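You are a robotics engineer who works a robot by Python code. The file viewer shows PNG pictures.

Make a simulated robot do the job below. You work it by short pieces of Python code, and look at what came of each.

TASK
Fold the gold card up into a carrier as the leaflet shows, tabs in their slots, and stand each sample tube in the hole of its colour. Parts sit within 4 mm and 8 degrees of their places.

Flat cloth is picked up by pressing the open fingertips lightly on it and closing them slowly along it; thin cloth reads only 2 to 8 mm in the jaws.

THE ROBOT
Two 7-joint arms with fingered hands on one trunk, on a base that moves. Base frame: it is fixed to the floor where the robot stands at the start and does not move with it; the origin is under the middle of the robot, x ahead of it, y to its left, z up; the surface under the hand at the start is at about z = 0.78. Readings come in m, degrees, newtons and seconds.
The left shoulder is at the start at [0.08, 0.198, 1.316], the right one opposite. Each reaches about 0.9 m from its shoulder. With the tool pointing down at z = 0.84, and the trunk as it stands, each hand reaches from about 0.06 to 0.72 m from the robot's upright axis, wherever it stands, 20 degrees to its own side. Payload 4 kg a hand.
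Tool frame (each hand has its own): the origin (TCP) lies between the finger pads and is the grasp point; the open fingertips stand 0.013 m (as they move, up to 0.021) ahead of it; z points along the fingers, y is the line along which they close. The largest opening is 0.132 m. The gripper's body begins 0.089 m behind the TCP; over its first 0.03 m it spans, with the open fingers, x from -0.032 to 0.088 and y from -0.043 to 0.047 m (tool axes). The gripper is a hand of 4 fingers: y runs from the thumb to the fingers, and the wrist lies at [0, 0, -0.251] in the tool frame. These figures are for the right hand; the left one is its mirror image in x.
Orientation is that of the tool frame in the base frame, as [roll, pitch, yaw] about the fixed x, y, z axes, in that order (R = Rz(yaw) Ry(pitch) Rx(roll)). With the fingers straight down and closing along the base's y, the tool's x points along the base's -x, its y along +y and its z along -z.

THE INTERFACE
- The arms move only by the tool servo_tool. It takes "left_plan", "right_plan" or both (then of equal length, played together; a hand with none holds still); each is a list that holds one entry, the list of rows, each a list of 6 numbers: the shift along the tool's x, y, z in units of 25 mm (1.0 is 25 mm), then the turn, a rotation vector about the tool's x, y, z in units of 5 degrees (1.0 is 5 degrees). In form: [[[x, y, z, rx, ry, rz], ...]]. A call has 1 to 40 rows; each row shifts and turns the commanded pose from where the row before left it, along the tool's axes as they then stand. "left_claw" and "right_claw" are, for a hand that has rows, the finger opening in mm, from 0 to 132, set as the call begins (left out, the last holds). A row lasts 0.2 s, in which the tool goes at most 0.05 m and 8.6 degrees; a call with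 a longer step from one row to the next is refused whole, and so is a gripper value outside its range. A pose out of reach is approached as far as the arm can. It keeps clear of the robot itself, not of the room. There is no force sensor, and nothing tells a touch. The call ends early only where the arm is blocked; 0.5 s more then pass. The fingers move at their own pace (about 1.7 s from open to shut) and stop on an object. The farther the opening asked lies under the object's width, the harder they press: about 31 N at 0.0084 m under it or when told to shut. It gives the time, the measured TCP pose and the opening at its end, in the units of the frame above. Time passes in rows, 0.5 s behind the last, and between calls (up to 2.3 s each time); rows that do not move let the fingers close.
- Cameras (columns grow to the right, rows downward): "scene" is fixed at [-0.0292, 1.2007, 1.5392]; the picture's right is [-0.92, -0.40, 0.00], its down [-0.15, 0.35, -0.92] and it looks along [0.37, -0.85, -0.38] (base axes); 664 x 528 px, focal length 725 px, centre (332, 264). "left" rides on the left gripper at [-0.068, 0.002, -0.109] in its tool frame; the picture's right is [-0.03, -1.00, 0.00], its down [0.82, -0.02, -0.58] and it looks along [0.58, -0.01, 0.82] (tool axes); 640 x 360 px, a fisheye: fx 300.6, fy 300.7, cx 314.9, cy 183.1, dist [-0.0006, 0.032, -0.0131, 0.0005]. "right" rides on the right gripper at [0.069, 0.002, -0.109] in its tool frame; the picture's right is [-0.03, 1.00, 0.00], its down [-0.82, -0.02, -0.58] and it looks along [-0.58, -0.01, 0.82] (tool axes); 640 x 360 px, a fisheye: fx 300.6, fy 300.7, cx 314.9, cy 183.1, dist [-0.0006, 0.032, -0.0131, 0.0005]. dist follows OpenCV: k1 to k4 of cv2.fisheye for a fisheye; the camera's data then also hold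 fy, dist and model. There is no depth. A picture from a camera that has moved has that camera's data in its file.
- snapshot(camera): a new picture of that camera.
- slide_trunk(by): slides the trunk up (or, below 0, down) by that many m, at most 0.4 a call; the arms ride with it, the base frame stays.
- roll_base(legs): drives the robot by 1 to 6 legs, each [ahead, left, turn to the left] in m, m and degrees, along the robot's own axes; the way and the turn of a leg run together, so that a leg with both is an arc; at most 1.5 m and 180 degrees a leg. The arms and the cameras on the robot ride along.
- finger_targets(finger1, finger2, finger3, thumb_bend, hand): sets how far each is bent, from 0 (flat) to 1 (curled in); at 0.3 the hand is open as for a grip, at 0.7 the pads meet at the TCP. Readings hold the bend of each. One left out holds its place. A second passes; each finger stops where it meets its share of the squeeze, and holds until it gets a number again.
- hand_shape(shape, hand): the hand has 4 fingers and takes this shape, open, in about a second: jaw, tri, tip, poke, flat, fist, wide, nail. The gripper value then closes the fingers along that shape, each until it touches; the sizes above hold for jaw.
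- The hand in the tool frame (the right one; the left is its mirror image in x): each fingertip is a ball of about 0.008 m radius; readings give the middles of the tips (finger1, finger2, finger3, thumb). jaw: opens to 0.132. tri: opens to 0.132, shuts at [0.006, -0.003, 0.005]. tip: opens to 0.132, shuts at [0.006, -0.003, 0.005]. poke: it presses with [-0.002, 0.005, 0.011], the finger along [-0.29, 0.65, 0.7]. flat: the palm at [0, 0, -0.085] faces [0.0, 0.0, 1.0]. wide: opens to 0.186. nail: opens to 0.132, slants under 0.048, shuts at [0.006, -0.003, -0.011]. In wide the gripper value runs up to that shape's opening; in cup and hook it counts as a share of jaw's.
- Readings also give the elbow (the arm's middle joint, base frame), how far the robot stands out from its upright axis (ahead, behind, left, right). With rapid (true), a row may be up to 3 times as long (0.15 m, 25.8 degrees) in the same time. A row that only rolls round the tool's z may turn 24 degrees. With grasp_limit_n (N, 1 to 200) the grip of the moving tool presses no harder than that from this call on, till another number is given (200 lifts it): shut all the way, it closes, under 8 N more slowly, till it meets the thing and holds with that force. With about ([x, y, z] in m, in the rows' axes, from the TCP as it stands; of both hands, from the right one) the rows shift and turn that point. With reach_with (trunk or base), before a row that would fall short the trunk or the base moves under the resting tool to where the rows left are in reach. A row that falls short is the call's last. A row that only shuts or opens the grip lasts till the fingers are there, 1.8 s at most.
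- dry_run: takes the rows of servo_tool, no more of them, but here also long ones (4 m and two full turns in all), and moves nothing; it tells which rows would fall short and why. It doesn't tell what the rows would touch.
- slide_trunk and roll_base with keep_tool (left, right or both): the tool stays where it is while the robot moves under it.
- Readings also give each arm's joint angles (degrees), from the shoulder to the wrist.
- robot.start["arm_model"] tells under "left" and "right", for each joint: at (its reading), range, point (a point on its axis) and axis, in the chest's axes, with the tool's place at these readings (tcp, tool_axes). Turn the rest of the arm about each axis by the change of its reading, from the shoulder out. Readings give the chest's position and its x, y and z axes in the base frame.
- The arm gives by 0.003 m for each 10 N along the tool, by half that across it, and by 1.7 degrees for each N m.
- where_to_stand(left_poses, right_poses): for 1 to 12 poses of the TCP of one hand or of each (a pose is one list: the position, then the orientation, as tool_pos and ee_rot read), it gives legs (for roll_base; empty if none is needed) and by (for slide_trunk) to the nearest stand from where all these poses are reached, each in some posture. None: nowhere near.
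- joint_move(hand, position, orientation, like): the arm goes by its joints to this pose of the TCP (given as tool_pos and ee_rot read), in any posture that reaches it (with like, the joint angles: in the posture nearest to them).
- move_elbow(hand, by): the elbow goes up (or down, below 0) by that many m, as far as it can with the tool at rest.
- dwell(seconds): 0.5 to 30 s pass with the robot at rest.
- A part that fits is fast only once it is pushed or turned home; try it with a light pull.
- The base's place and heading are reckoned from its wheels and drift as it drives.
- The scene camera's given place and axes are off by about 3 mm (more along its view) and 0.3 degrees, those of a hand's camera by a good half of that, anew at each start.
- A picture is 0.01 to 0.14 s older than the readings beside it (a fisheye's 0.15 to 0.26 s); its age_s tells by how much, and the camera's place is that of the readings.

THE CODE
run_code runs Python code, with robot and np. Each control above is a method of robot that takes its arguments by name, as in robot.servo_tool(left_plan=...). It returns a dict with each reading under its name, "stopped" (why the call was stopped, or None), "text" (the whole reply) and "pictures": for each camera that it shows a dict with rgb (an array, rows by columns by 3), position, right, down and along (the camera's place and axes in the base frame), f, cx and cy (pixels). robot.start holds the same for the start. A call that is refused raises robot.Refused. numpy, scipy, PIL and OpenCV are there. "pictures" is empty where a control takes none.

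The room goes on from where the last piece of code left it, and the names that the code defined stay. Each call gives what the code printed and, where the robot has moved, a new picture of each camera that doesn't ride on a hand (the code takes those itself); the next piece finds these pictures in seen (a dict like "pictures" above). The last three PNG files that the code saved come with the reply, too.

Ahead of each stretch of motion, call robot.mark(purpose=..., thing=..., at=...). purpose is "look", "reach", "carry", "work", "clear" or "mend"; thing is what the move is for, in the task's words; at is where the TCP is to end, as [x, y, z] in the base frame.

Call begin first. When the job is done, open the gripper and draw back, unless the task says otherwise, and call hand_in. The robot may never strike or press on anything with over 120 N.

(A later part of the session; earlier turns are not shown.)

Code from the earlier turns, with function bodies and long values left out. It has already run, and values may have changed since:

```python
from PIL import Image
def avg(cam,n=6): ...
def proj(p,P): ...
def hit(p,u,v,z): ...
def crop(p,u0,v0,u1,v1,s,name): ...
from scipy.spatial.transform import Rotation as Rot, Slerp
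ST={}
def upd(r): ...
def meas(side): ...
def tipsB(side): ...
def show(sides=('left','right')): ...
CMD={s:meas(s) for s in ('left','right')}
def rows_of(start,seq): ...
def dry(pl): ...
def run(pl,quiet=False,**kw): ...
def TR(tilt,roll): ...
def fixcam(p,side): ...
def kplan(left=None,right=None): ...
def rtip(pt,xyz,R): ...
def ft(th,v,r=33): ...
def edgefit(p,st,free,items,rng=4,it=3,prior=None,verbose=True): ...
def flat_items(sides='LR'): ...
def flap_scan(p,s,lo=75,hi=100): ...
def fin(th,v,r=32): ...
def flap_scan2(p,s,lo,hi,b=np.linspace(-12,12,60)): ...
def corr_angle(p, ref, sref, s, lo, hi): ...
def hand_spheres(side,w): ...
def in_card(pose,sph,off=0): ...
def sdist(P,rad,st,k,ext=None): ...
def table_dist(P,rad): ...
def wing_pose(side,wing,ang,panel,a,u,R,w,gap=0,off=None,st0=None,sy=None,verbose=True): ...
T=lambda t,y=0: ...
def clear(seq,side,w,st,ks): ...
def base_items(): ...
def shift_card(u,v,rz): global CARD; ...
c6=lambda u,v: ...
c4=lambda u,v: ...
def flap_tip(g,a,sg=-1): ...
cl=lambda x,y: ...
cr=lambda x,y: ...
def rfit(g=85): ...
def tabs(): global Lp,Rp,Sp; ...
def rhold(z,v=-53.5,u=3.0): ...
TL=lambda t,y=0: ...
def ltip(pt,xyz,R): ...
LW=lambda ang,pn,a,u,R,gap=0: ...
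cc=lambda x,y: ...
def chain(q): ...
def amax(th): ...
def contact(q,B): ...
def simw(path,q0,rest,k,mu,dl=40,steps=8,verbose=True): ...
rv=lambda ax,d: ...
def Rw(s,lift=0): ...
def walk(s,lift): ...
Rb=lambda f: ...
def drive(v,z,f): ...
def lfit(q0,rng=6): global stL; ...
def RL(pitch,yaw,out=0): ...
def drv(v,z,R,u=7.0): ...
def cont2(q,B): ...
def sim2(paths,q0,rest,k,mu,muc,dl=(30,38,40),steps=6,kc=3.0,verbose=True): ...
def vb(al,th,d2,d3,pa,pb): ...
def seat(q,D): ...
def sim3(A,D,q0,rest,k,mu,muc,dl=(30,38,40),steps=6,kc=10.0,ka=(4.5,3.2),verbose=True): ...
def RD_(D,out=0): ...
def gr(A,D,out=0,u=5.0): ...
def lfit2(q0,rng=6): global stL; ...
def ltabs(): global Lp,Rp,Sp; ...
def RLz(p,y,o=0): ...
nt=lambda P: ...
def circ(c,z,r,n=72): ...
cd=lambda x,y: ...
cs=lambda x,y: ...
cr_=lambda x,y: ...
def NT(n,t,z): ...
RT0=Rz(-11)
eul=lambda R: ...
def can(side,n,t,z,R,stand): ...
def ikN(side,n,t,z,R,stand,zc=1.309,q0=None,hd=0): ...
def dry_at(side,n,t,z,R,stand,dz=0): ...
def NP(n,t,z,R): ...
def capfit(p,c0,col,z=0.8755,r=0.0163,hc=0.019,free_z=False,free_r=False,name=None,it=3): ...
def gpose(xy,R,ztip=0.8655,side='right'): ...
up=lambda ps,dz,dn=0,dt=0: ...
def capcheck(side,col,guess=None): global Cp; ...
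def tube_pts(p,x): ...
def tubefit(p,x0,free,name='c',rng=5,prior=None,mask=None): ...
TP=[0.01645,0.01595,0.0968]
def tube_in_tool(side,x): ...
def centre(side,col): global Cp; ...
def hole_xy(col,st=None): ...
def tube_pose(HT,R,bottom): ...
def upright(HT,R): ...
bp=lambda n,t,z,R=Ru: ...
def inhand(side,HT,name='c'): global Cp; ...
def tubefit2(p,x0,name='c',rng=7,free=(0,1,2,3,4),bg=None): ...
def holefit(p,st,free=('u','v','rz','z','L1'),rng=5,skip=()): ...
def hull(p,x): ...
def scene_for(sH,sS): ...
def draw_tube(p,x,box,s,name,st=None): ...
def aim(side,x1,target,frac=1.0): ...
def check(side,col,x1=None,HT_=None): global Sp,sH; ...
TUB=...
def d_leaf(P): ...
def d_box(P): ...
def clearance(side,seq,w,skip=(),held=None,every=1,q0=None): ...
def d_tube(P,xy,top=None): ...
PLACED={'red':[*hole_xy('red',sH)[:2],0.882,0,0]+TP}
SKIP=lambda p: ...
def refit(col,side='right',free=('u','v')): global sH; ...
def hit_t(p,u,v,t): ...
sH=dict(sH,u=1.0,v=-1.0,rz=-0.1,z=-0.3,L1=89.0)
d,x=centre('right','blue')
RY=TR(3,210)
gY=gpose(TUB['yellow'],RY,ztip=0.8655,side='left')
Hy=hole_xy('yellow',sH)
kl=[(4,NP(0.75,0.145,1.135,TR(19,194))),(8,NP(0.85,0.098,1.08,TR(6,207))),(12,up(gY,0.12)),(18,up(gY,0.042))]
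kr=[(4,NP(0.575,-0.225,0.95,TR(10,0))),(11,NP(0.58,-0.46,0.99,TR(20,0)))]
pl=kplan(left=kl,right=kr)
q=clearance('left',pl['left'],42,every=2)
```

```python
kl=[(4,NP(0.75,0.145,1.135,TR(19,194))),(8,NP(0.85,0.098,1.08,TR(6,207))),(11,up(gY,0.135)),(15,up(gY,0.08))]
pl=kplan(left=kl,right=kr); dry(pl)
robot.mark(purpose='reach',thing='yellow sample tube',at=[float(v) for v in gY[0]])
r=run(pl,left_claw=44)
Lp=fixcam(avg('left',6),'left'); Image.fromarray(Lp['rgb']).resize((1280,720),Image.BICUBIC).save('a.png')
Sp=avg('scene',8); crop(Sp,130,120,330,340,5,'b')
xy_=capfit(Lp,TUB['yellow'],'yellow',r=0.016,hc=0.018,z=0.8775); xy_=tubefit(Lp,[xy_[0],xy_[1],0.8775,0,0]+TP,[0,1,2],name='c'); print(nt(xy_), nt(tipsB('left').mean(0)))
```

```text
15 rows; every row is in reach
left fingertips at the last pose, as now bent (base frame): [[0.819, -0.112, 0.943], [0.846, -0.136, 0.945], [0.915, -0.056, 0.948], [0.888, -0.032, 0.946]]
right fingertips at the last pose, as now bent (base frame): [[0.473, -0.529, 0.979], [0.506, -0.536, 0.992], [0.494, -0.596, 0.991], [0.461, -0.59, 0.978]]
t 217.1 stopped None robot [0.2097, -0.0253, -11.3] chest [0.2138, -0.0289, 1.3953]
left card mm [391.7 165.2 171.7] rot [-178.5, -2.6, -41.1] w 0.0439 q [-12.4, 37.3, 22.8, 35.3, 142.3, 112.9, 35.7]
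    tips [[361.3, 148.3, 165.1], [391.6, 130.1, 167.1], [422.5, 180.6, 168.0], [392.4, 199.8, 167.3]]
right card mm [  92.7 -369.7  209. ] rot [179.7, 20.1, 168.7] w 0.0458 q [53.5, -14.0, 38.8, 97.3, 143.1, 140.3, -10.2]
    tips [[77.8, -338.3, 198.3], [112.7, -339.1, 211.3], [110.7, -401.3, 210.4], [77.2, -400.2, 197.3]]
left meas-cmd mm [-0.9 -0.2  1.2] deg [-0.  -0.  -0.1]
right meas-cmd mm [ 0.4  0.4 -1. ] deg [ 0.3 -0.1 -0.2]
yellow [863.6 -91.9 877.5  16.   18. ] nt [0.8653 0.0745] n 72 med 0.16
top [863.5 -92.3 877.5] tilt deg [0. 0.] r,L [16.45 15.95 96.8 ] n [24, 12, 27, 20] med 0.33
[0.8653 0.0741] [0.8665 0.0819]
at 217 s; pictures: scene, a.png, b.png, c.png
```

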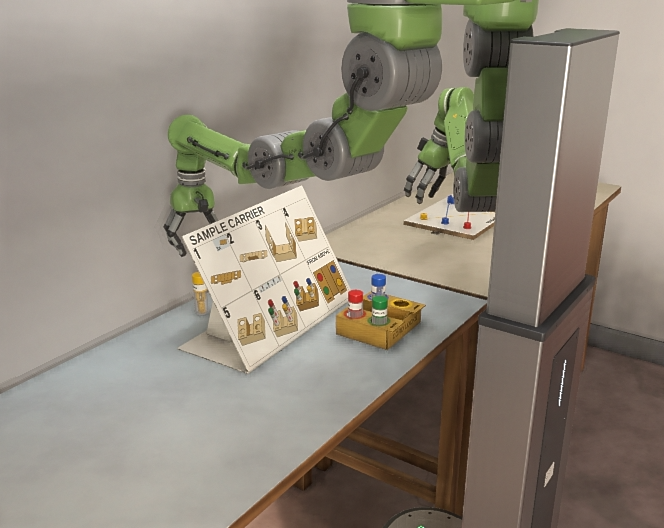

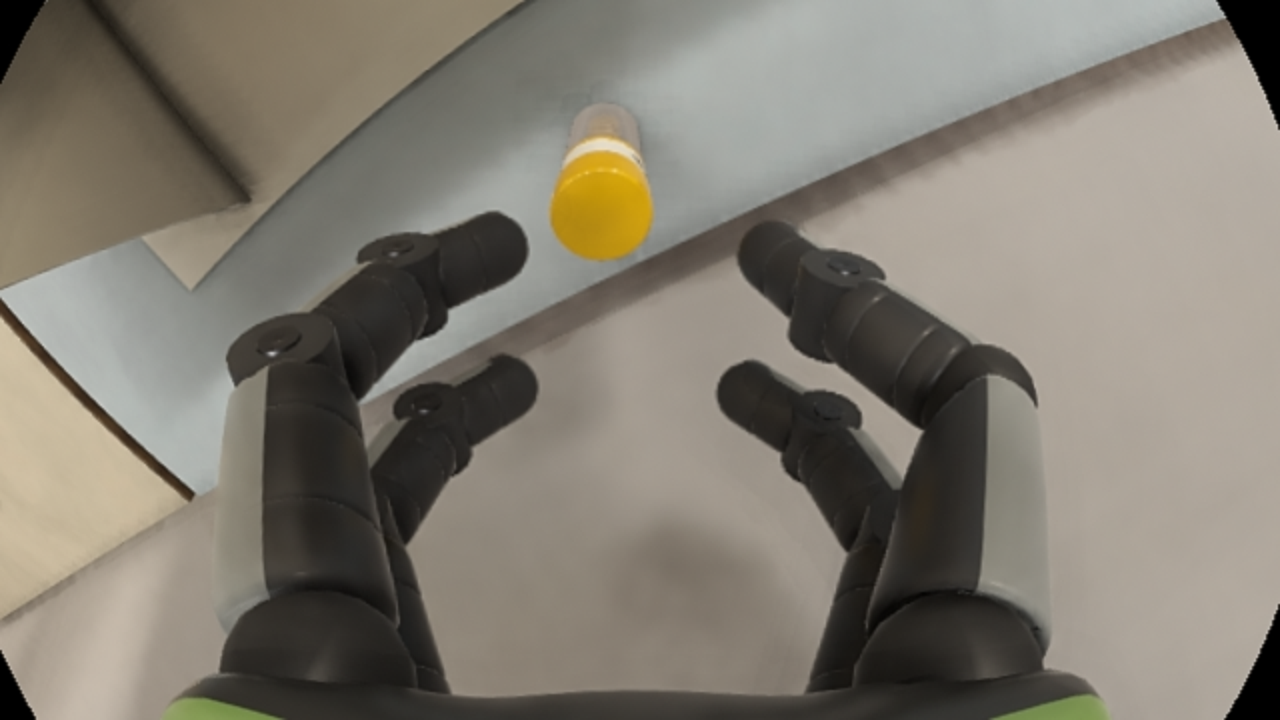

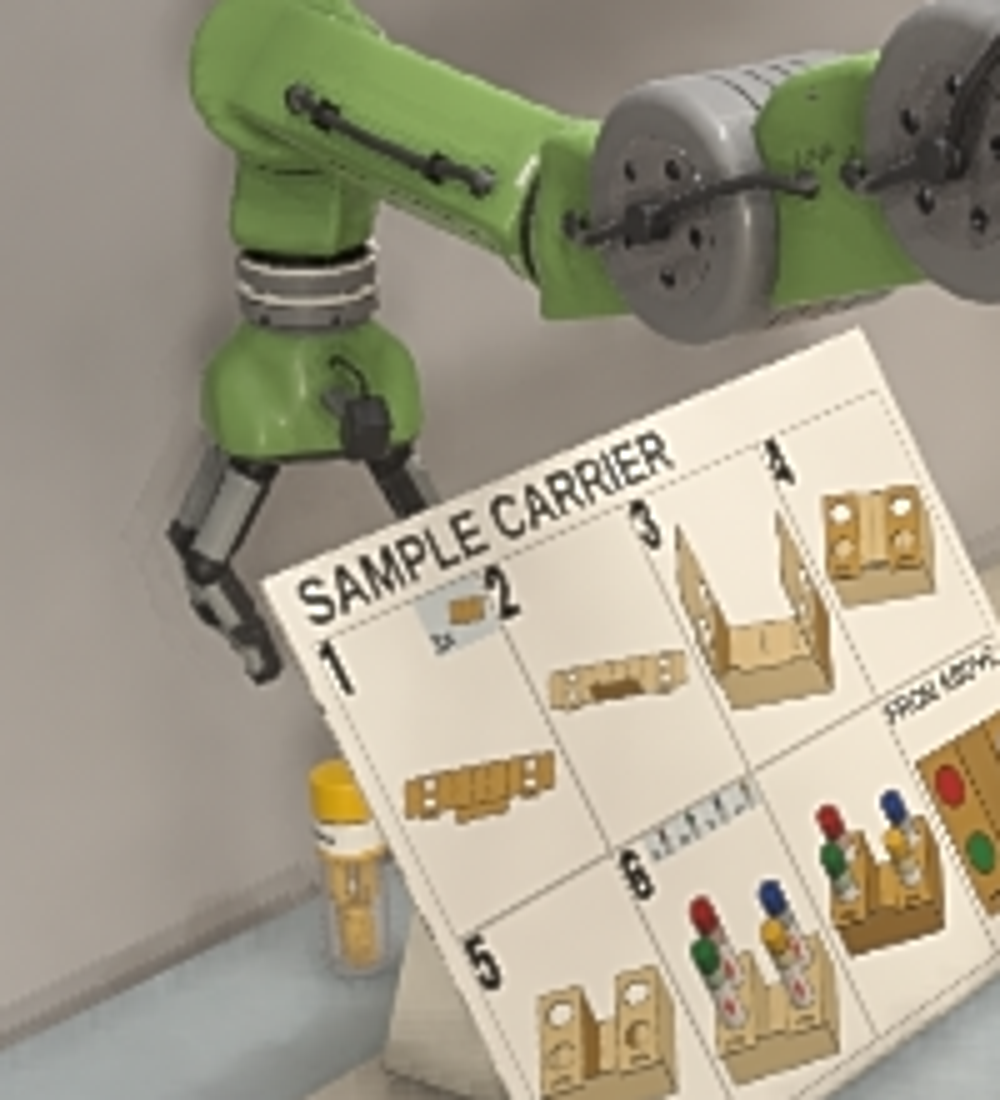

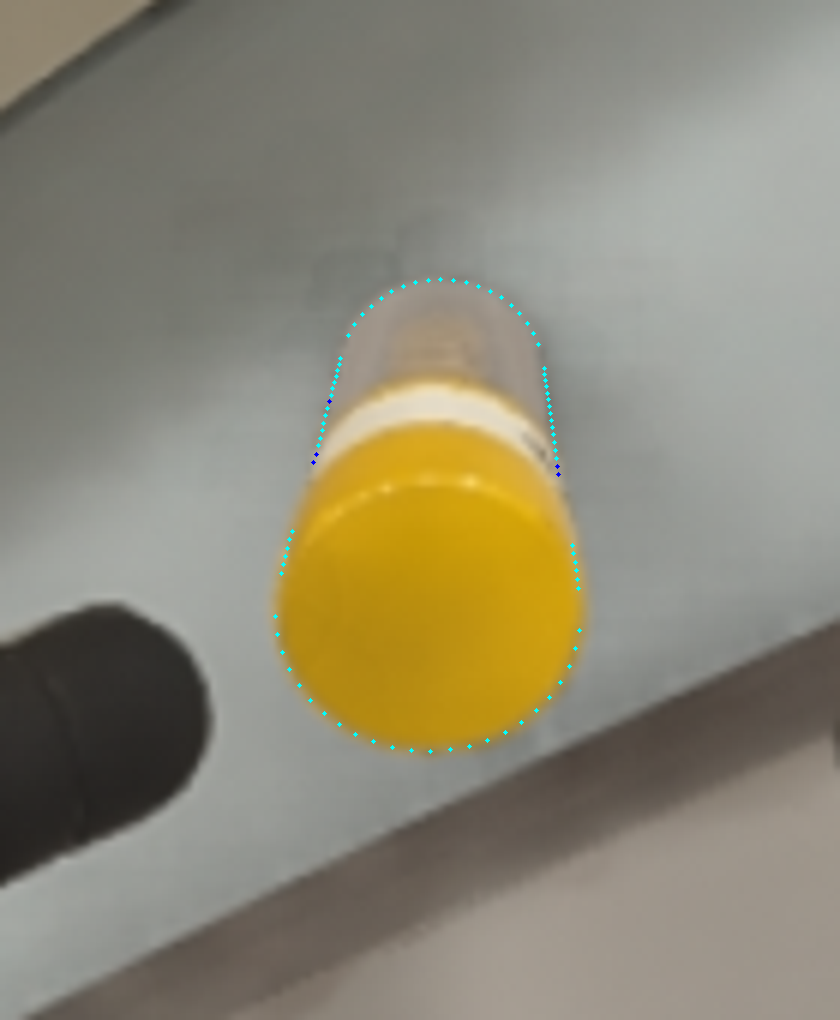

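```python
TUB['yellow']=xy_[:2].copy()
print((proj(Sp,Lp['position'])-np.array([130,120])+0.5)*5, nt(Lp['position']),Lp['position'][2])
print('wall foot',nt(hit(Lp,np.array([250,400,560]),np.array([164,92,26]),0.78)).tolist())
gY=gpose(TUB['yellow'],RY,ztip=0.8650,side='left'); gY=(gY[0]+np.r_[(CMD['left'][0]-meas('left')[0])[:2],0]*0.5,gY[1])
pl=kplan(left=[(3,up(gY,0.048,0.001)),(9,gY)])
clearance('left',pl['left'],44); dry(pl)
```

```text
[381.5722 448.8175] [0.8003 0.116 ] 1.0572048541397516
wall foot [[0.931, -0.0313], [0.9324, 0.1478], [0.9338, 0.3552]]
0 [0.867  0.0804] 0.944 {'leaf': 19, 'wall': 19, 'yellow': 51} elb [0.5551 0.1499] 1.21 [-13, 38, 21, 34, 143, 111, 37] 
1 [0.8668 0.0764] 0.931 {'leaf': 18, 'wall': 19, 'yellow': 38} elb [0.5561 0.1478] 1.209 [-13, 40, 19, 33, 145, 108, 39] 
2 [0.8665 0.0742] 0.918 {'leaf': 21, 'wall': 19, 'yellow': 27} elb [0.5573 0.1464] 1.208 [-13, 41, 16, 32, 146, 105, 41] 
3 [0.8662 0.0742] 0.908 {'leaf': 26, 'arm-leaf': 74, 'wall': 19, 'yellow': 19} elb [0.5583 0.1461] 1.207 [-13, 42, 15, 31, 147, 102, 42] 
4 [0.866  0.0742] 0.897 {'leaf': 31, 'arm-leaf': 66, 'wall': 20, 'yellow': 12} elb [0.5599 0.1457] 1.207 [-13, 43, 12, 30, 149, 100, 43] 
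5 [0.8658 0.0742] 0.887 {'leaf': 36, 'arm-leaf': 59, 'wall': 20, 'yellow': 9} elb [0.562  0.1452] 1.207 [-13, 44, 10, 29, 150, 97, 44] 
6 [0.8656 0.0742] 0.878 {'leaf': 41, 'arm-leaf': 53, 'wall': 20, 'yellow': 9} elb [0.5643 0.1446] 1.209 [-13, 46, 8, 28, 151, 94, 45] 
7 [0.8655 0.0742] 0.872 {'leaf': 44, 'arm-leaf': 49, 'wall': 20, 'yellow': 9} elb [0.5663 0.1441] 1.21 [-13, 47, 6, 27, 152, 92, 46] 
8 [0.8655 0.0742] 0.87 {'leaf': 45, 'arm-leaf': 47, 'wall': 20, 'yellow': 9} elb [0.5671 0.1439] 1.211 [-13, 48, 6, 26, 152, 92, 47] 
9 rows; every row is in reach
left fingertips at the last pose, as now bent (base frame): [[0.83, -0.103, 0.863], [0.858, -0.126, 0.865], [0.896, -0.082, 0.866], [0.87, -0.057, 0.865]]
at 217 s; pictures: scene
```

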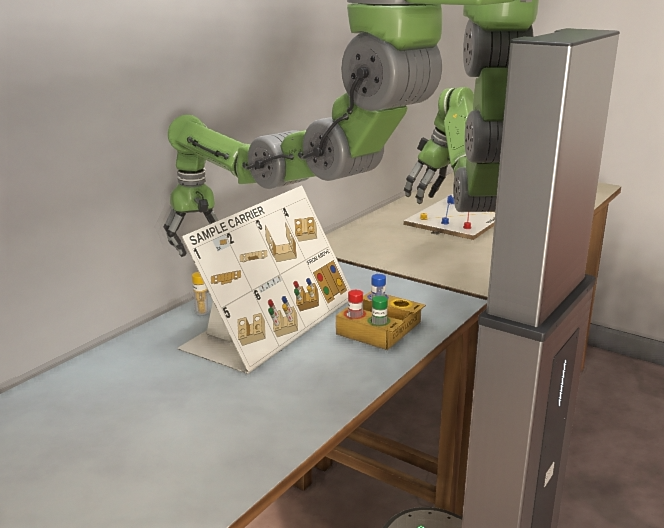

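```python
S_before=avg('scene',8)
r=run(pl)
d,x=centre('left','yellow')
Sp=avg('scene',8); crop(Sp,130,120,330,340,5,'b')
```

```text
t 219.2 stopped None robot [0.2097, -0.0253, -11.3] chest [0.2139, -0.029, 1.3953]
left card mm [391.3 157.9  90. ] rot [-178.5, -2.6, -41.1] w 0.0439 q [-13.2, 47.1, 5.6, 27.8, 151.6, 92.5, 46.1]
    tips [[360.9, 141.1, 83.4], [391.2, 122.8, 85.4], [422.1, 173.3, 86.3], [392.1, 192.5, 85.6]]
left meas-cmd mm [0.5 0.9 0. ] deg [-0.  -0.  -0.1]
yellow [863.5 -90.3 877.5  16.   18. ] nt [0.8649 0.0761] n 92 med 0.48
top [865.1 -92.  875.1] tilt deg [0. 0.] r,L [16.45 15.95 96.8 ] n [24, 12, 30, 20] med 0.38
tube minus tips mm [0.5 0. ] tips under top 9.9
at 219 s; pictures: scene, a.png, c.png, b.png
```

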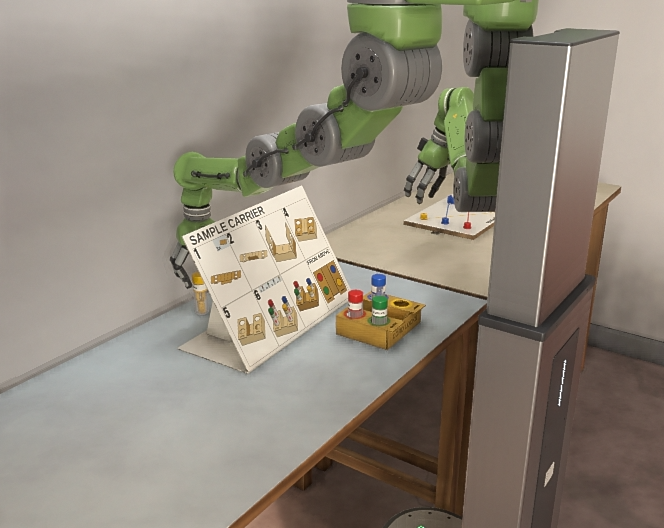

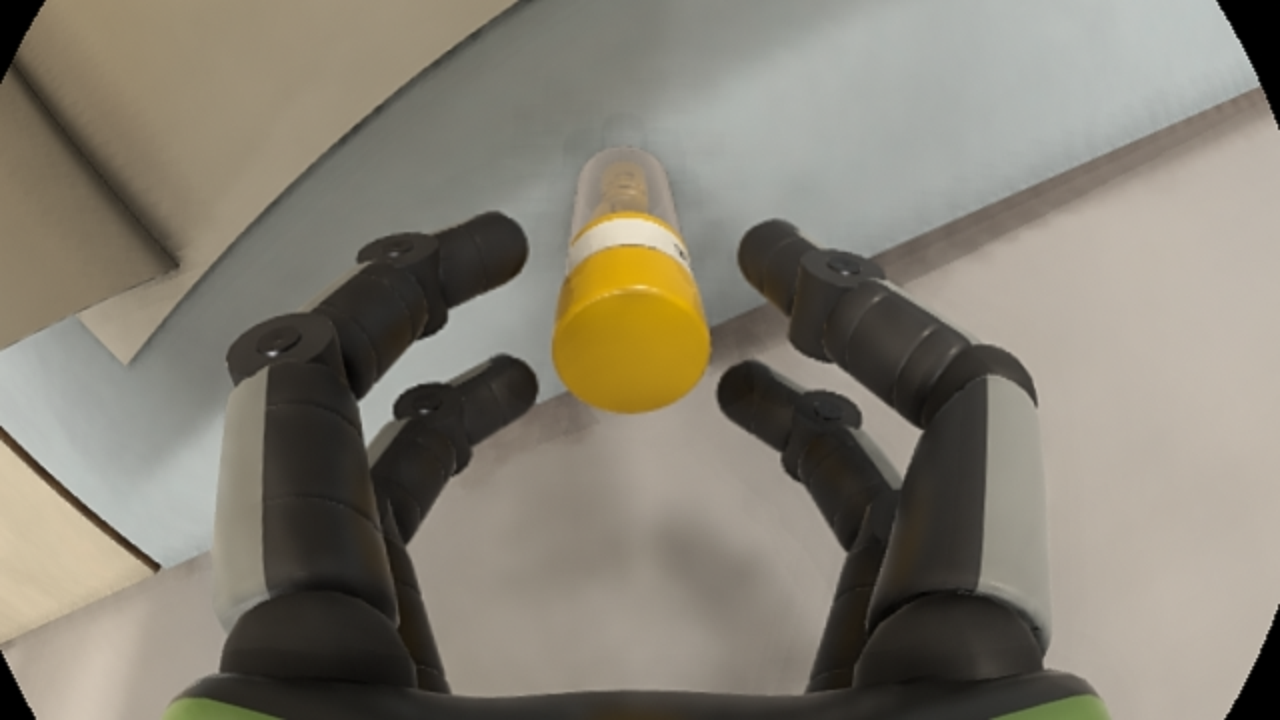

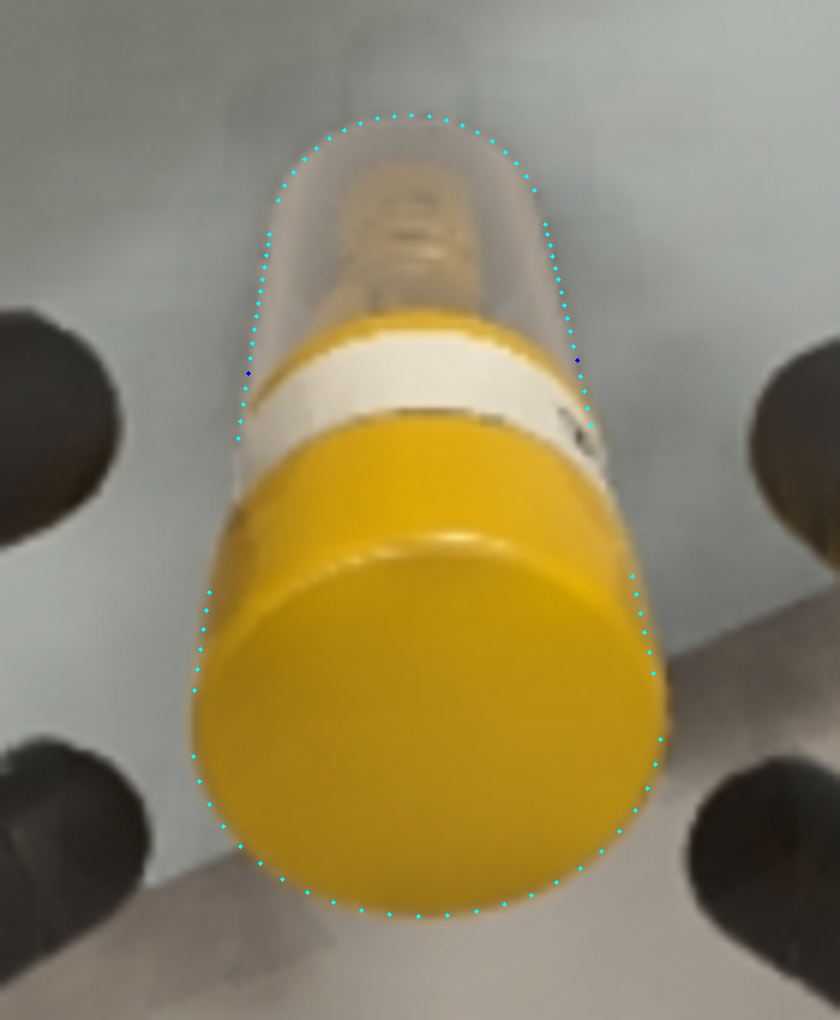

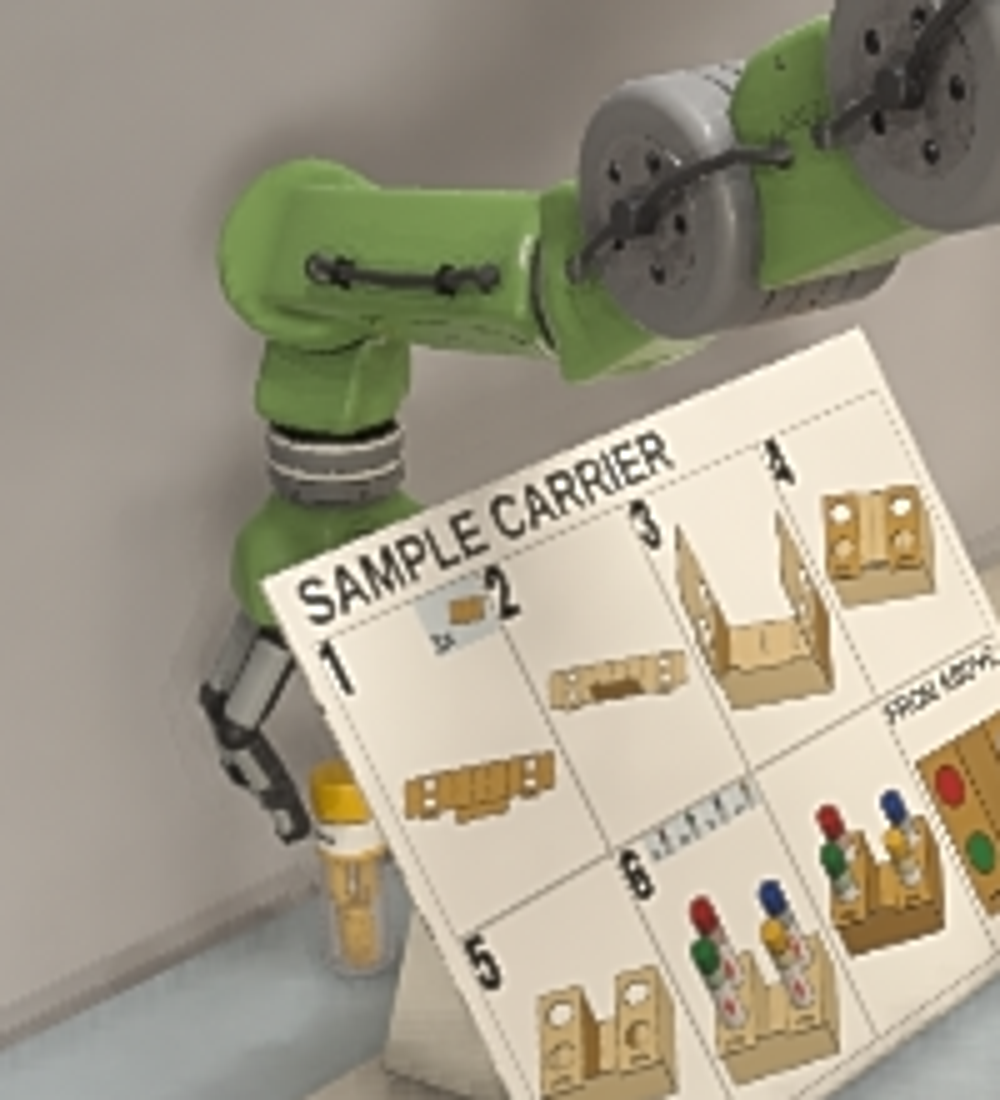

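```python
tg=(CMD['left'][0]+np.r_[0,0,-0.001],CMD['left'][1])
r=run(kplan(left=[(2,tg),(5,tg)]),left_claw=0,grasp_limit_n=12)
Cp=fixcam(avg('left',6),'left'); Image.fromarray(Cp['rgb']).resize((1280,720),Image.BICUBIC).save('a.png')
xh=tubefit(Cp,[x[0],x[1],x[2],0,0]+TP,[0,1,2,3,4],name='c')
HTy=tube_in_tool('left',xh); print(HTy, ST['left_fingertips'])
Hy=hole_xy('yellow',dict(sH,z=0,u=1.5)); print(nt(Hy),Hy[2])
Rh=upright(HTy,RT0@TR(3,180)); print(Rot.from_matrix(Rh).as_euler('xyz',degrees=True))
hov=tube_pose(HTy,Rh,Hy+[0,0,0.018]); print(nt(hov[0]),hov[0][2])
pl=kplan(left=[(5,up(CMD['left'],0.085,0.001)),(9,NP(0.858,0.068,1.08,TR(4,208))),(13,NP(0.80,0.045,1.168,TR(8,203))),(16,NP(0.715,0.0,1.165,TR(11,198))),(21,NP(0.57,-0.085,1.075,TR(9,190))),(26,NP(0.465,-0.14,1.0,TR(5,183))),(31,hov)])
q=clearance('left',pl['left'],12,skip=('yellow',),held=HTy); dry(pl)
```

```text
t 221.4 stopped None robot [0.2097, -0.0253, -11.3] chest [0.2139, -0.029, 1.3953]
left card mm [389.6 157.4  88.4] rot [-178.5, -2.6, -41.1] w 0.0092 q [-13.3, 47.1, 5.4, 27.8, 151.7, 92.3, 46.2]
    tips [[369.0, 158.1, 82.3], [399.9, 138.8, 84.4], [411.6, 158.7, 84.5], [378.5, 175.3, 83.7]]
left meas-cmd mm [-1.1  0.4 -0.6] deg [-0.  -0.  -0.1]
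top [865.2 -92.2 875.7] tilt deg [-0.  -0.2] r,L [16.45 15.95 96.8 ] n [18, 10, 13, 20] med 0.22
(array([ 0.0025, -0.0014, -0.0072]), array([-0.0433,  0.0288,  0.9986])) [[-0.0182, 0.0104, 0.005], [0.0183, 0.0106, 0.0046], [0.0179, -0.0124, 0.005], [-0.019, -0.0093, 0.0041]]
[ 0.4536 -0.1464] 0.8282070522038615
[-178.3481   -2.4839  -11.079 ]
[ 0.4514 -0.1476] 0.9357084194773507
0 [0.8656 0.0742] 0.874 {'leaf': 43, 'arm-leaf': 50, 'wall': 24, 'foot': 5} elb [0.5652 0.1444] 1.208 [-13, 47, 6, 28, 151, 93, 46] 
1 [0.8658 0.0743] 0.888 {'leaf': 36, 'arm-leaf': 59, 'wall': 23, 'foot': 19} elb [0.5614 0.1454] 1.206 [-13, 44, 10, 30, 150, 98, 44] 
2 [0.8661 0.0743] 0.908 {'leaf': 26, 'arm-leaf': 74, 'wall': 23, 'foot': 38} elb [0.5579 0.1462] 1.205 [-13, 42, 14, 33, 147, 103, 42] 
3 [0.8664 0.0743] 0.931 {'leaf': 18, 'wall': 23, 'foot': 61} elb [0.5558 0.1468] 1.207 [-13, 40, 18, 35, 145, 108, 39] 
4 [0.8665 0.0742] 0.954 {'leaf': 21, 'wall': 23} elb [0.555 0.147] 1.211 [-13, 38, 21, 36, 142, 113, 36] 
5 [0.8659 0.0737] 0.981 {'leaf': 37, 'wall': 24} elb [0.5544 0.1467] 1.217 [-13, 37, 25, 37, 139, 119, 33] 
6 [0.8641 0.0723] 1.015 {'leaf': 54, 'wall': 26} elb [0.5541 0.1458] 1.226 [-14, 36, 31, 38, 135, 126, 30] 
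7 [0.8614 0.0703] 1.05 {'leaf': 61, 'wall': 29} elb [0.5541 0.1444] 1.238 [-14, 35, 36, 37, 130, 133, 26] 
8 [0.858 0.068] 1.08 {'leaf': 70, 'wall': 33} elb [0.5536 0.1429] 1.251 [-14, 35, 41, 36, 126, 138, 24] 
9 [0.8505 0.0646] 1.108 {'leaf': 79, 'wall': 42, 'T-leaf': 78} elb [0.549  0.1412] 1.261 [-15, 33, 47, 35, 122, 144, 21] 
10 [0.8369 0.0595] 1.137 {'wall': 57, 'T-leaf': 66} elb [0.5389 0.1393] 1.271 [-16, 30, 55, 34, 117, 150, 18] 
11 [0.8193 0.0529] 1.159 {'wall': 76, 'T-leaf': 56} elb [0.5245 0.1373] 1.278 [-17, 26, 64, 33, 112, 155, 16] 
12 [0.8   0.045] 1.168 {'T-leaf': 46} elb [0.5072 0.1357] 1.277 [-19, 20, 71, 33, 109, 158, 17] 
13 [0.7756 0.0331] 1.168 {'T-leaf': 30} elb [0.4859 0.1338] 1.269 [-22, 13, 77, 35, 106, 159, 19] 
14 [0.7454 0.0168] 1.167 {'T-leaf': 22} elb [0.4608 0.1315] 1.262 [-25, 5, 84, 37, 104, 161, 22] 
15 [ 0.715 -0.   ] 1.165 {'T-leaf': 33} elb [0.4368 0.1302] 1.256 [-29, -2, 89, 40, 102, 162, 26] 
16 [ 0.6855 -0.0168] 1.157 {'T-leaf': 53} elb [0.4172 0.1297] 1.25 [-33, -8, 93, 42, 101, 162, 31] 
17 [ 0.655  -0.0349] 1.14 {'T-leaf': 72} elb [0.3988 0.1296] 1.236 [-38, -14, 93, 47, 101, 162, 37] 
18 [ 0.6248 -0.0531] 1.118 {} elb [0.3822 0.1304] 1.222 [-42, -18, 91, 52, 101, 161, 44] 
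19 [ 0.5961 -0.0702] 1.095 {} elb [0.3681 0.1316] 1.206 [-47, -21, 88, 56, 103, 158, 53] 
20 [ 0.57  -0.085] 1.075 {} elb [0.357  0.1327] 1.194 [-51, -23, 85, 60, 105, 156, 60] 
21 [ 0.5443 -0.0988] 1.059 {} elb [0.3486 0.1329] 1.185 [-55, -24, 82, 62, 107, 155, 67] 
22 [ 0.5178 -0.1127] 1.043 {'T-tubes': 62} elb [0.3412 0.1323] 1.178 [-59, -24, 80, 63, 108, 154, 74] 
23 [ 0.4937 -0.1251] 1.029 {'T-tubes': 46} elb [0.3354 0.1311] 1.17 [-63, -24, 77, 64, 110, 152, 81] 
24 [ 0.4751 -0.1347] 1.014 {'T-tubes': 34} elb [0.3313 0.1298] 1.163 [-65, -23, 74, 65, 113, 150, 88] 
25 [ 0.465 -0.14 ] 1.0 {'T-tubes': 27} elb [0.3292 0.1295] 1.157 [-67, -22, 71, 65, 115, 148, 92] 
26 [ 0.4605 -0.1425] 0.984 {'T-tubes': 21} elb [0.3289 0.1285] 1.151 [-67, -21, 68, 65, 118, 145, 96] 
27 [ 0.4567 -0.1446] 0.967 {'blue': 76, 'T-tubes': 22} elb [0.3286 0.1278] 1.145 [-68, -19, 65, 65, 120, 142, 99] 
28 [ 0.4539 -0.1462] 0.952 {'blue': 62, 'T-tubes': 25} elb [0.3285 0.1271] 1.139 [-68, -18, 62, 65, 123, 139, 103] 
29 [ 0.452  -0.1473] 0.94 {'blue': 53, 'foot': 71, 'T-tubes': 28} elb [0.3285 0.1266] 1.136 [-68, -17, 60, 65, 125, 137, 105] 
30 [ 0.4514 -0.1476] 0.936 {'green': 78, 'blue': 49, 'foot': 66, 'T-tubes': 29} elb [0.3285 0.1264] 1.134 [-68, -17, 59, 64, 125, 137, 106] 
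31 rows; every row is in reach
left fingertips at the last pose, as now bent (base frame): [[0.396, -0.237, 0.93], [0.431, -0.245, 0.931], [0.435, -0.221, 0.931], [0.398, -0.217, 0.93]]
at 221 s; pictures: scene, a.png, c.png
```

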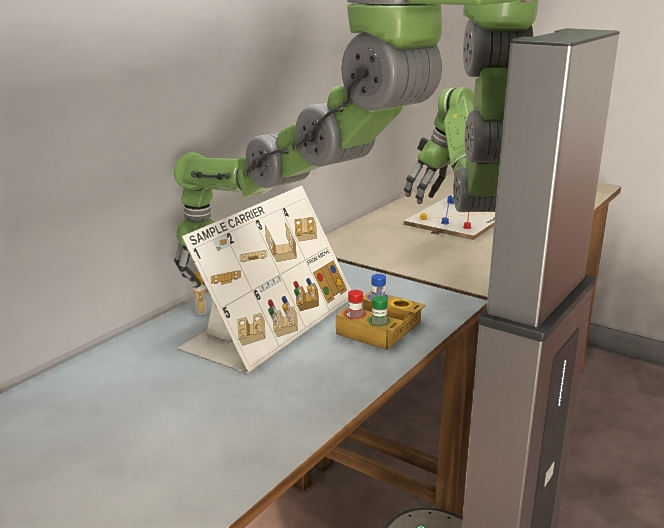

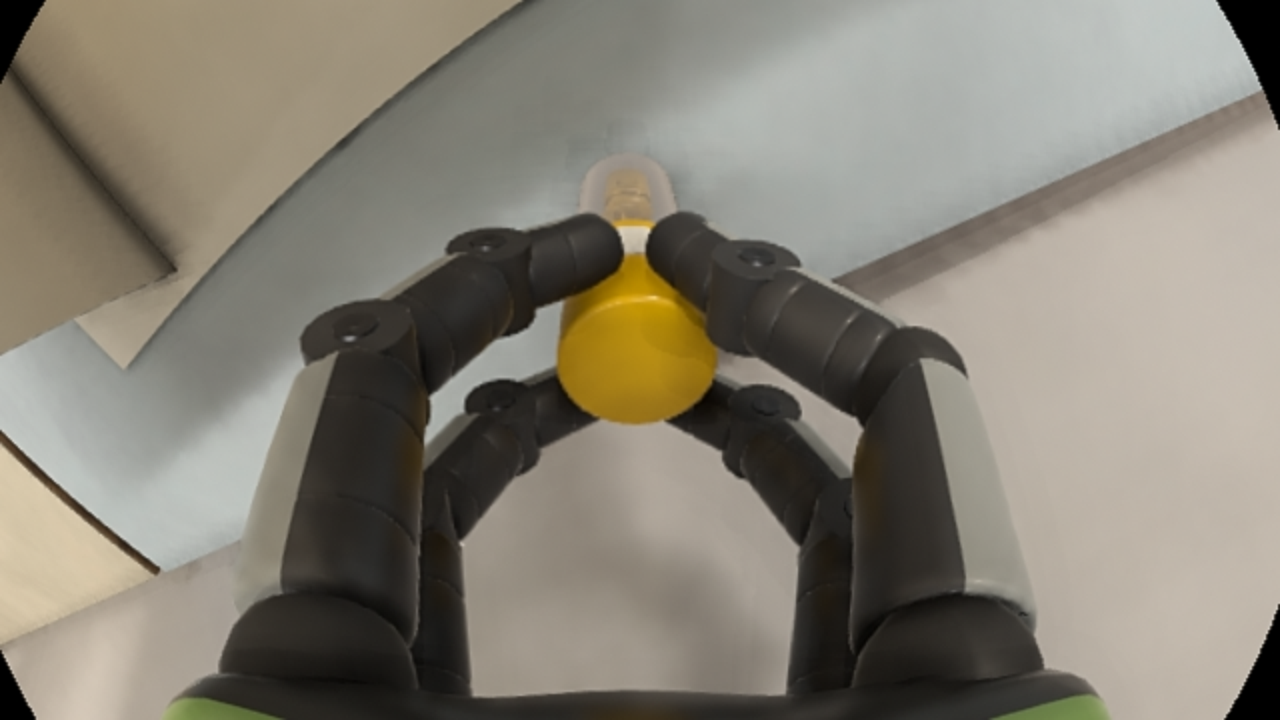

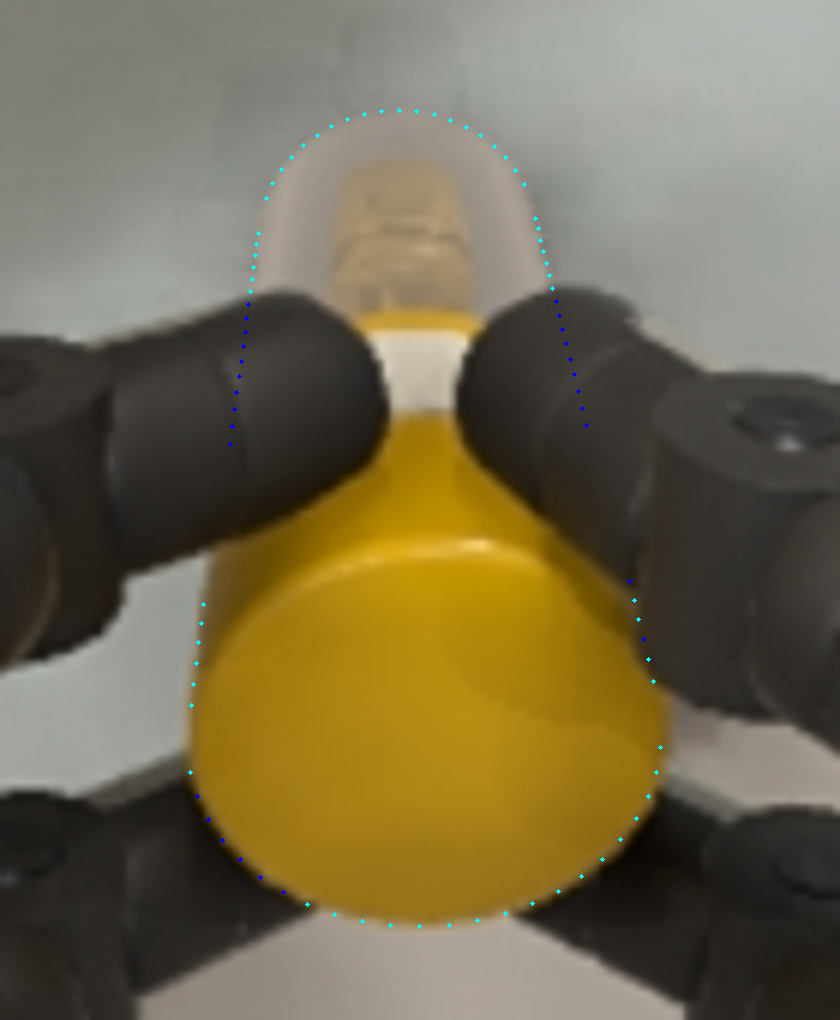

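```python
pl=kplan(left=[(5,up(CMD['left'],0.085,0.002)),(9,NP(0.858,0.068,1.08,TR(4,208))),(13,NP(0.80,0.045,1.17,TR(9,203))),(16,NP(0.71,0.0,1.167,TR(14,198))),(21,NP(0.565,-0.085,1.08,TR(11,190))),(26,NP(0.457,-0.142,1.0,TR(4,183))),(31,hov)])
t_=robot.dry_run(left_plan=[rows_of(CMD['left'],pl['left'])])['text']; print(t_[:100])
if 'every row is in reach' in t_:
    robot.mark(purpose='carry',thing='yellow sample tube',at=[float(v) for v in hov[0]-[0,0,0.063]])
    r=run(pl)
    sH=dict(sH,u=1.5,v=-1.0,rz=-0.15,z=0.0,L1=89.0)
    x1,Hh=check('left','yellow',HT_=HTy); print(ST['left_fingertips'])
```

```text
every row is in reach
left fingertips at the last pose, as now bent (base frame): [[0.395, -0.237, 0
t 228.1 stopped None robot [0.2097, -0.0253, -11.3] chest [0.2104, -0.029, 1.4036]
left card mm [-29.5 -53.9 154.5] rot [-178.1, -2.7, -11.3] w 0.0095 q [-68.0, -15.5, 54.4, 67.7, 125.0, 136.8, 105.5]
    tips [[-47.6, -62.6, 149.0], [-11.6, -65.0, 151.9], [-11.1, -41.8, 152.1], [-48.0, -43.9, 149.8]]
left meas-cmd mm [-0.9  0.7 -1.2] deg [ 0.2 -0.2 -0.2]
top [ 416.1 -229.1  942.9] bottom [ 418.3 -229.6  846.1] tilt deg [ 1.3 -0.3] n [23, 0, 12, 20] med 0.16
{'u': 1.88, 'v': -0.59, 'rz': -0.67, 'z': -2.64, 'L1': 89.0} n 20 med 0.13
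top [ 415.3 -229.   943.6] bottom [ 418.1 -229.5  846.9] tilt deg [ 1.6 -0.3] n [23, 0, 12, 20] med 0.17
foot - hole: n 0.7 t -0.9 z 21.3
{'u': 11.05, 'v': -0.79} n 147 med px 0.46
[[-0.0181, 0.0094, 0.0043], [0.0181, 0.0107, 0.0031], [0.0179, -0.0125, 0.0037], [-0.019, -0.0093, 0.0041]]
at 228 s; pictures: scene, a.png, c.png, s.png
```

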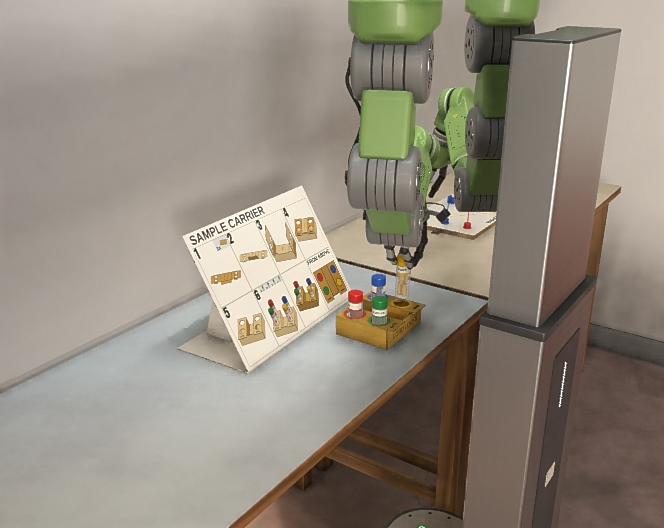

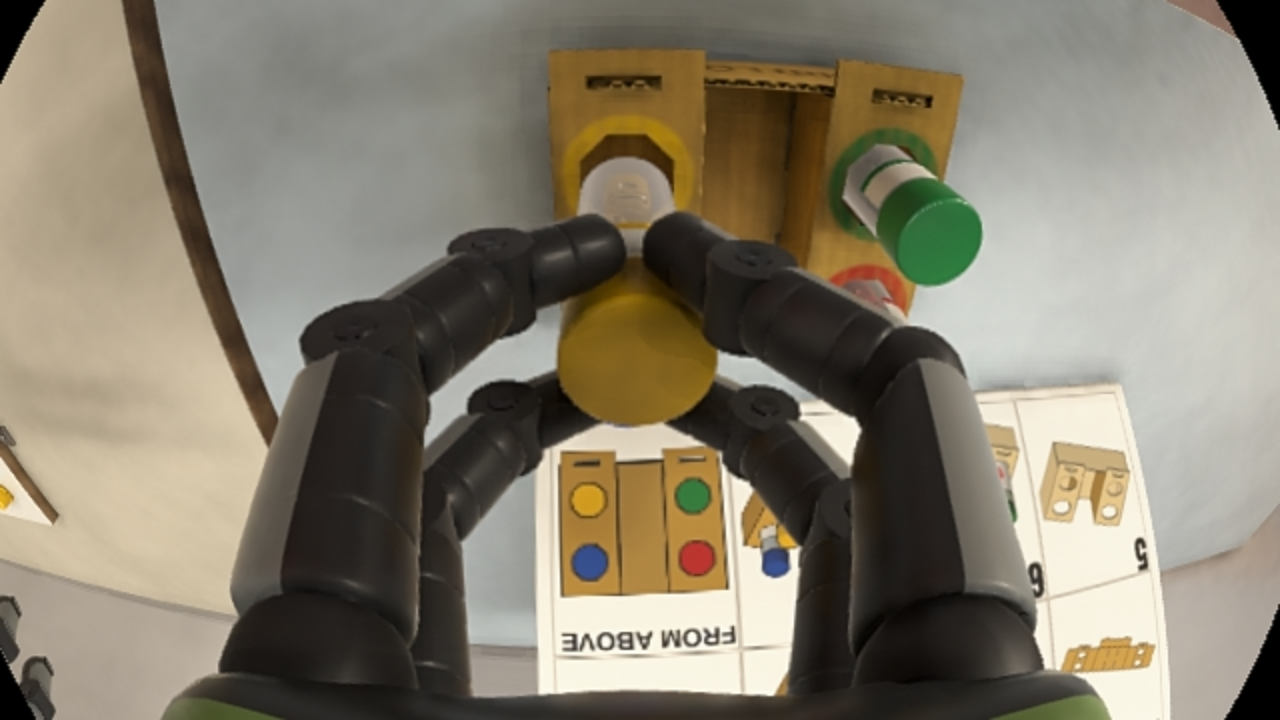

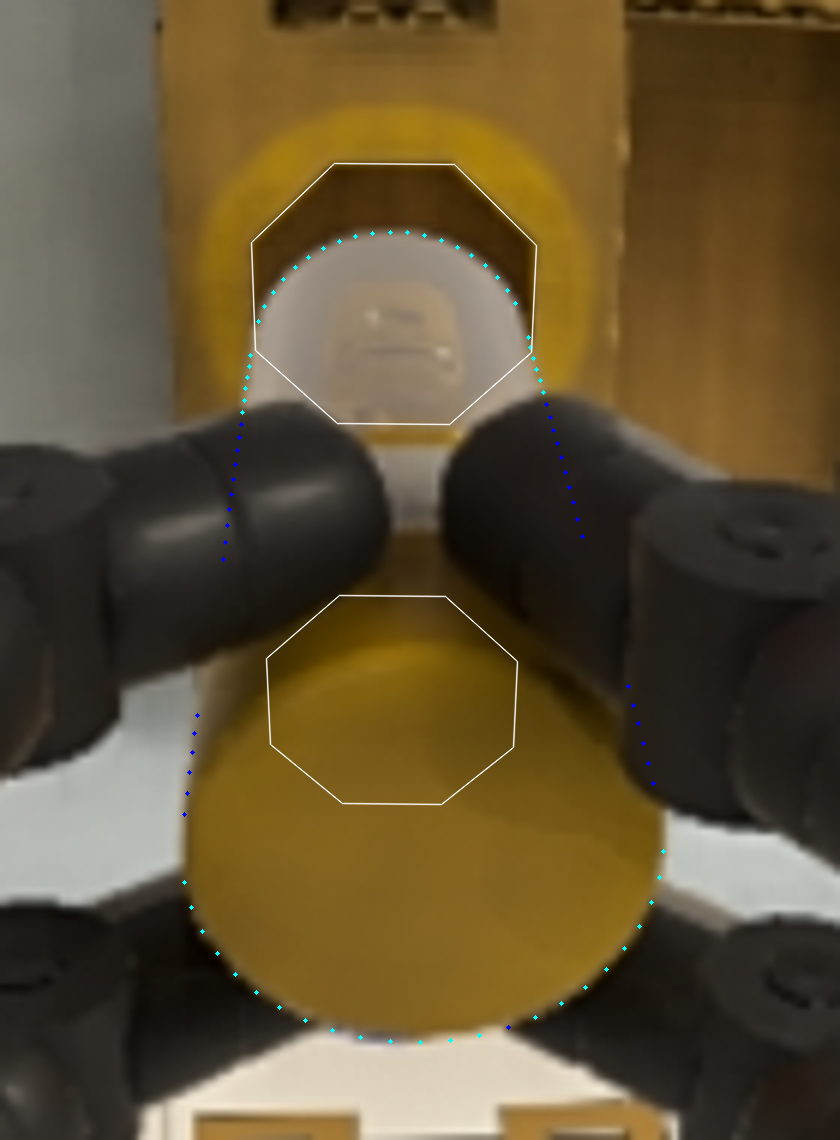

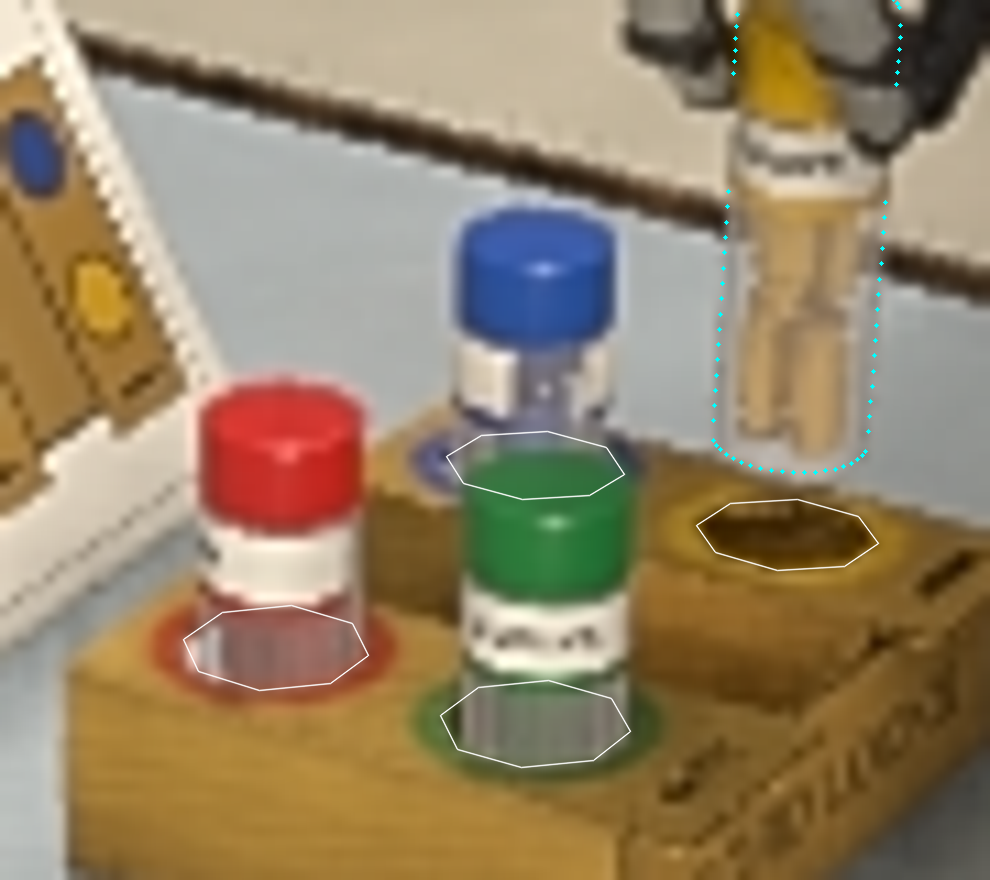

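```python
tg=aim('left',x1,Hh+[0,0,0.006],0.85)
pl=kplan(left=[(4,tg)])
HTy=tube_in_tool('left',x1); r=run(pl); x1,Hh=check('left','yellow',HT_=HTy)
crop(Sp,380,275,425,320,20,'b')
```

```text
t 229.4 stopped None robot [0.2097, -0.0253, -11.3] chest [0.2104, -0.0289, 1.4036]
left card mm [-28.8 -53.4 139.6] rot [-178.5, -1.0, -11.3] w 0.0091 q [-66.7, -14.2, 51.3, 67.7, 128.6, 134.2, 106.5]
    tips [[-47.1, -62.1, 134.7], [-10.9, -64.5, 136.5], [-10.4, -41.3, 136.5], [-47.4, -43.4, 135.4]]
left meas-cmd mm [-1.6  0.4 -0.9] deg [-0.1  0.1 -0.2]
top [ 416.  -228.6  928.8] bottom [ 416.5 -228.8  832. ] tilt deg [ 0.3 -0.1] n [24, 0, 11, 20] med 0.18
{'u': -3.96, 'v': -0.26, 'rz': 2.6, 'z': 8.67, 'L1': 89.15} n 28 med 0.31
top [ 416.3 -228.6  928.5] bottom [ 416.6 -228.8  831.7] tilt deg [ 0.2 -0.1] n [24, 0, 11, 20] med 0.21
foot - hole: n 1.9 t 0.8 z -5.2
{'u': 2.48, 'v': 11.07} n 127 med px 0.66
at 229 s; pictures: scene, c.png, s.png, b.png
```

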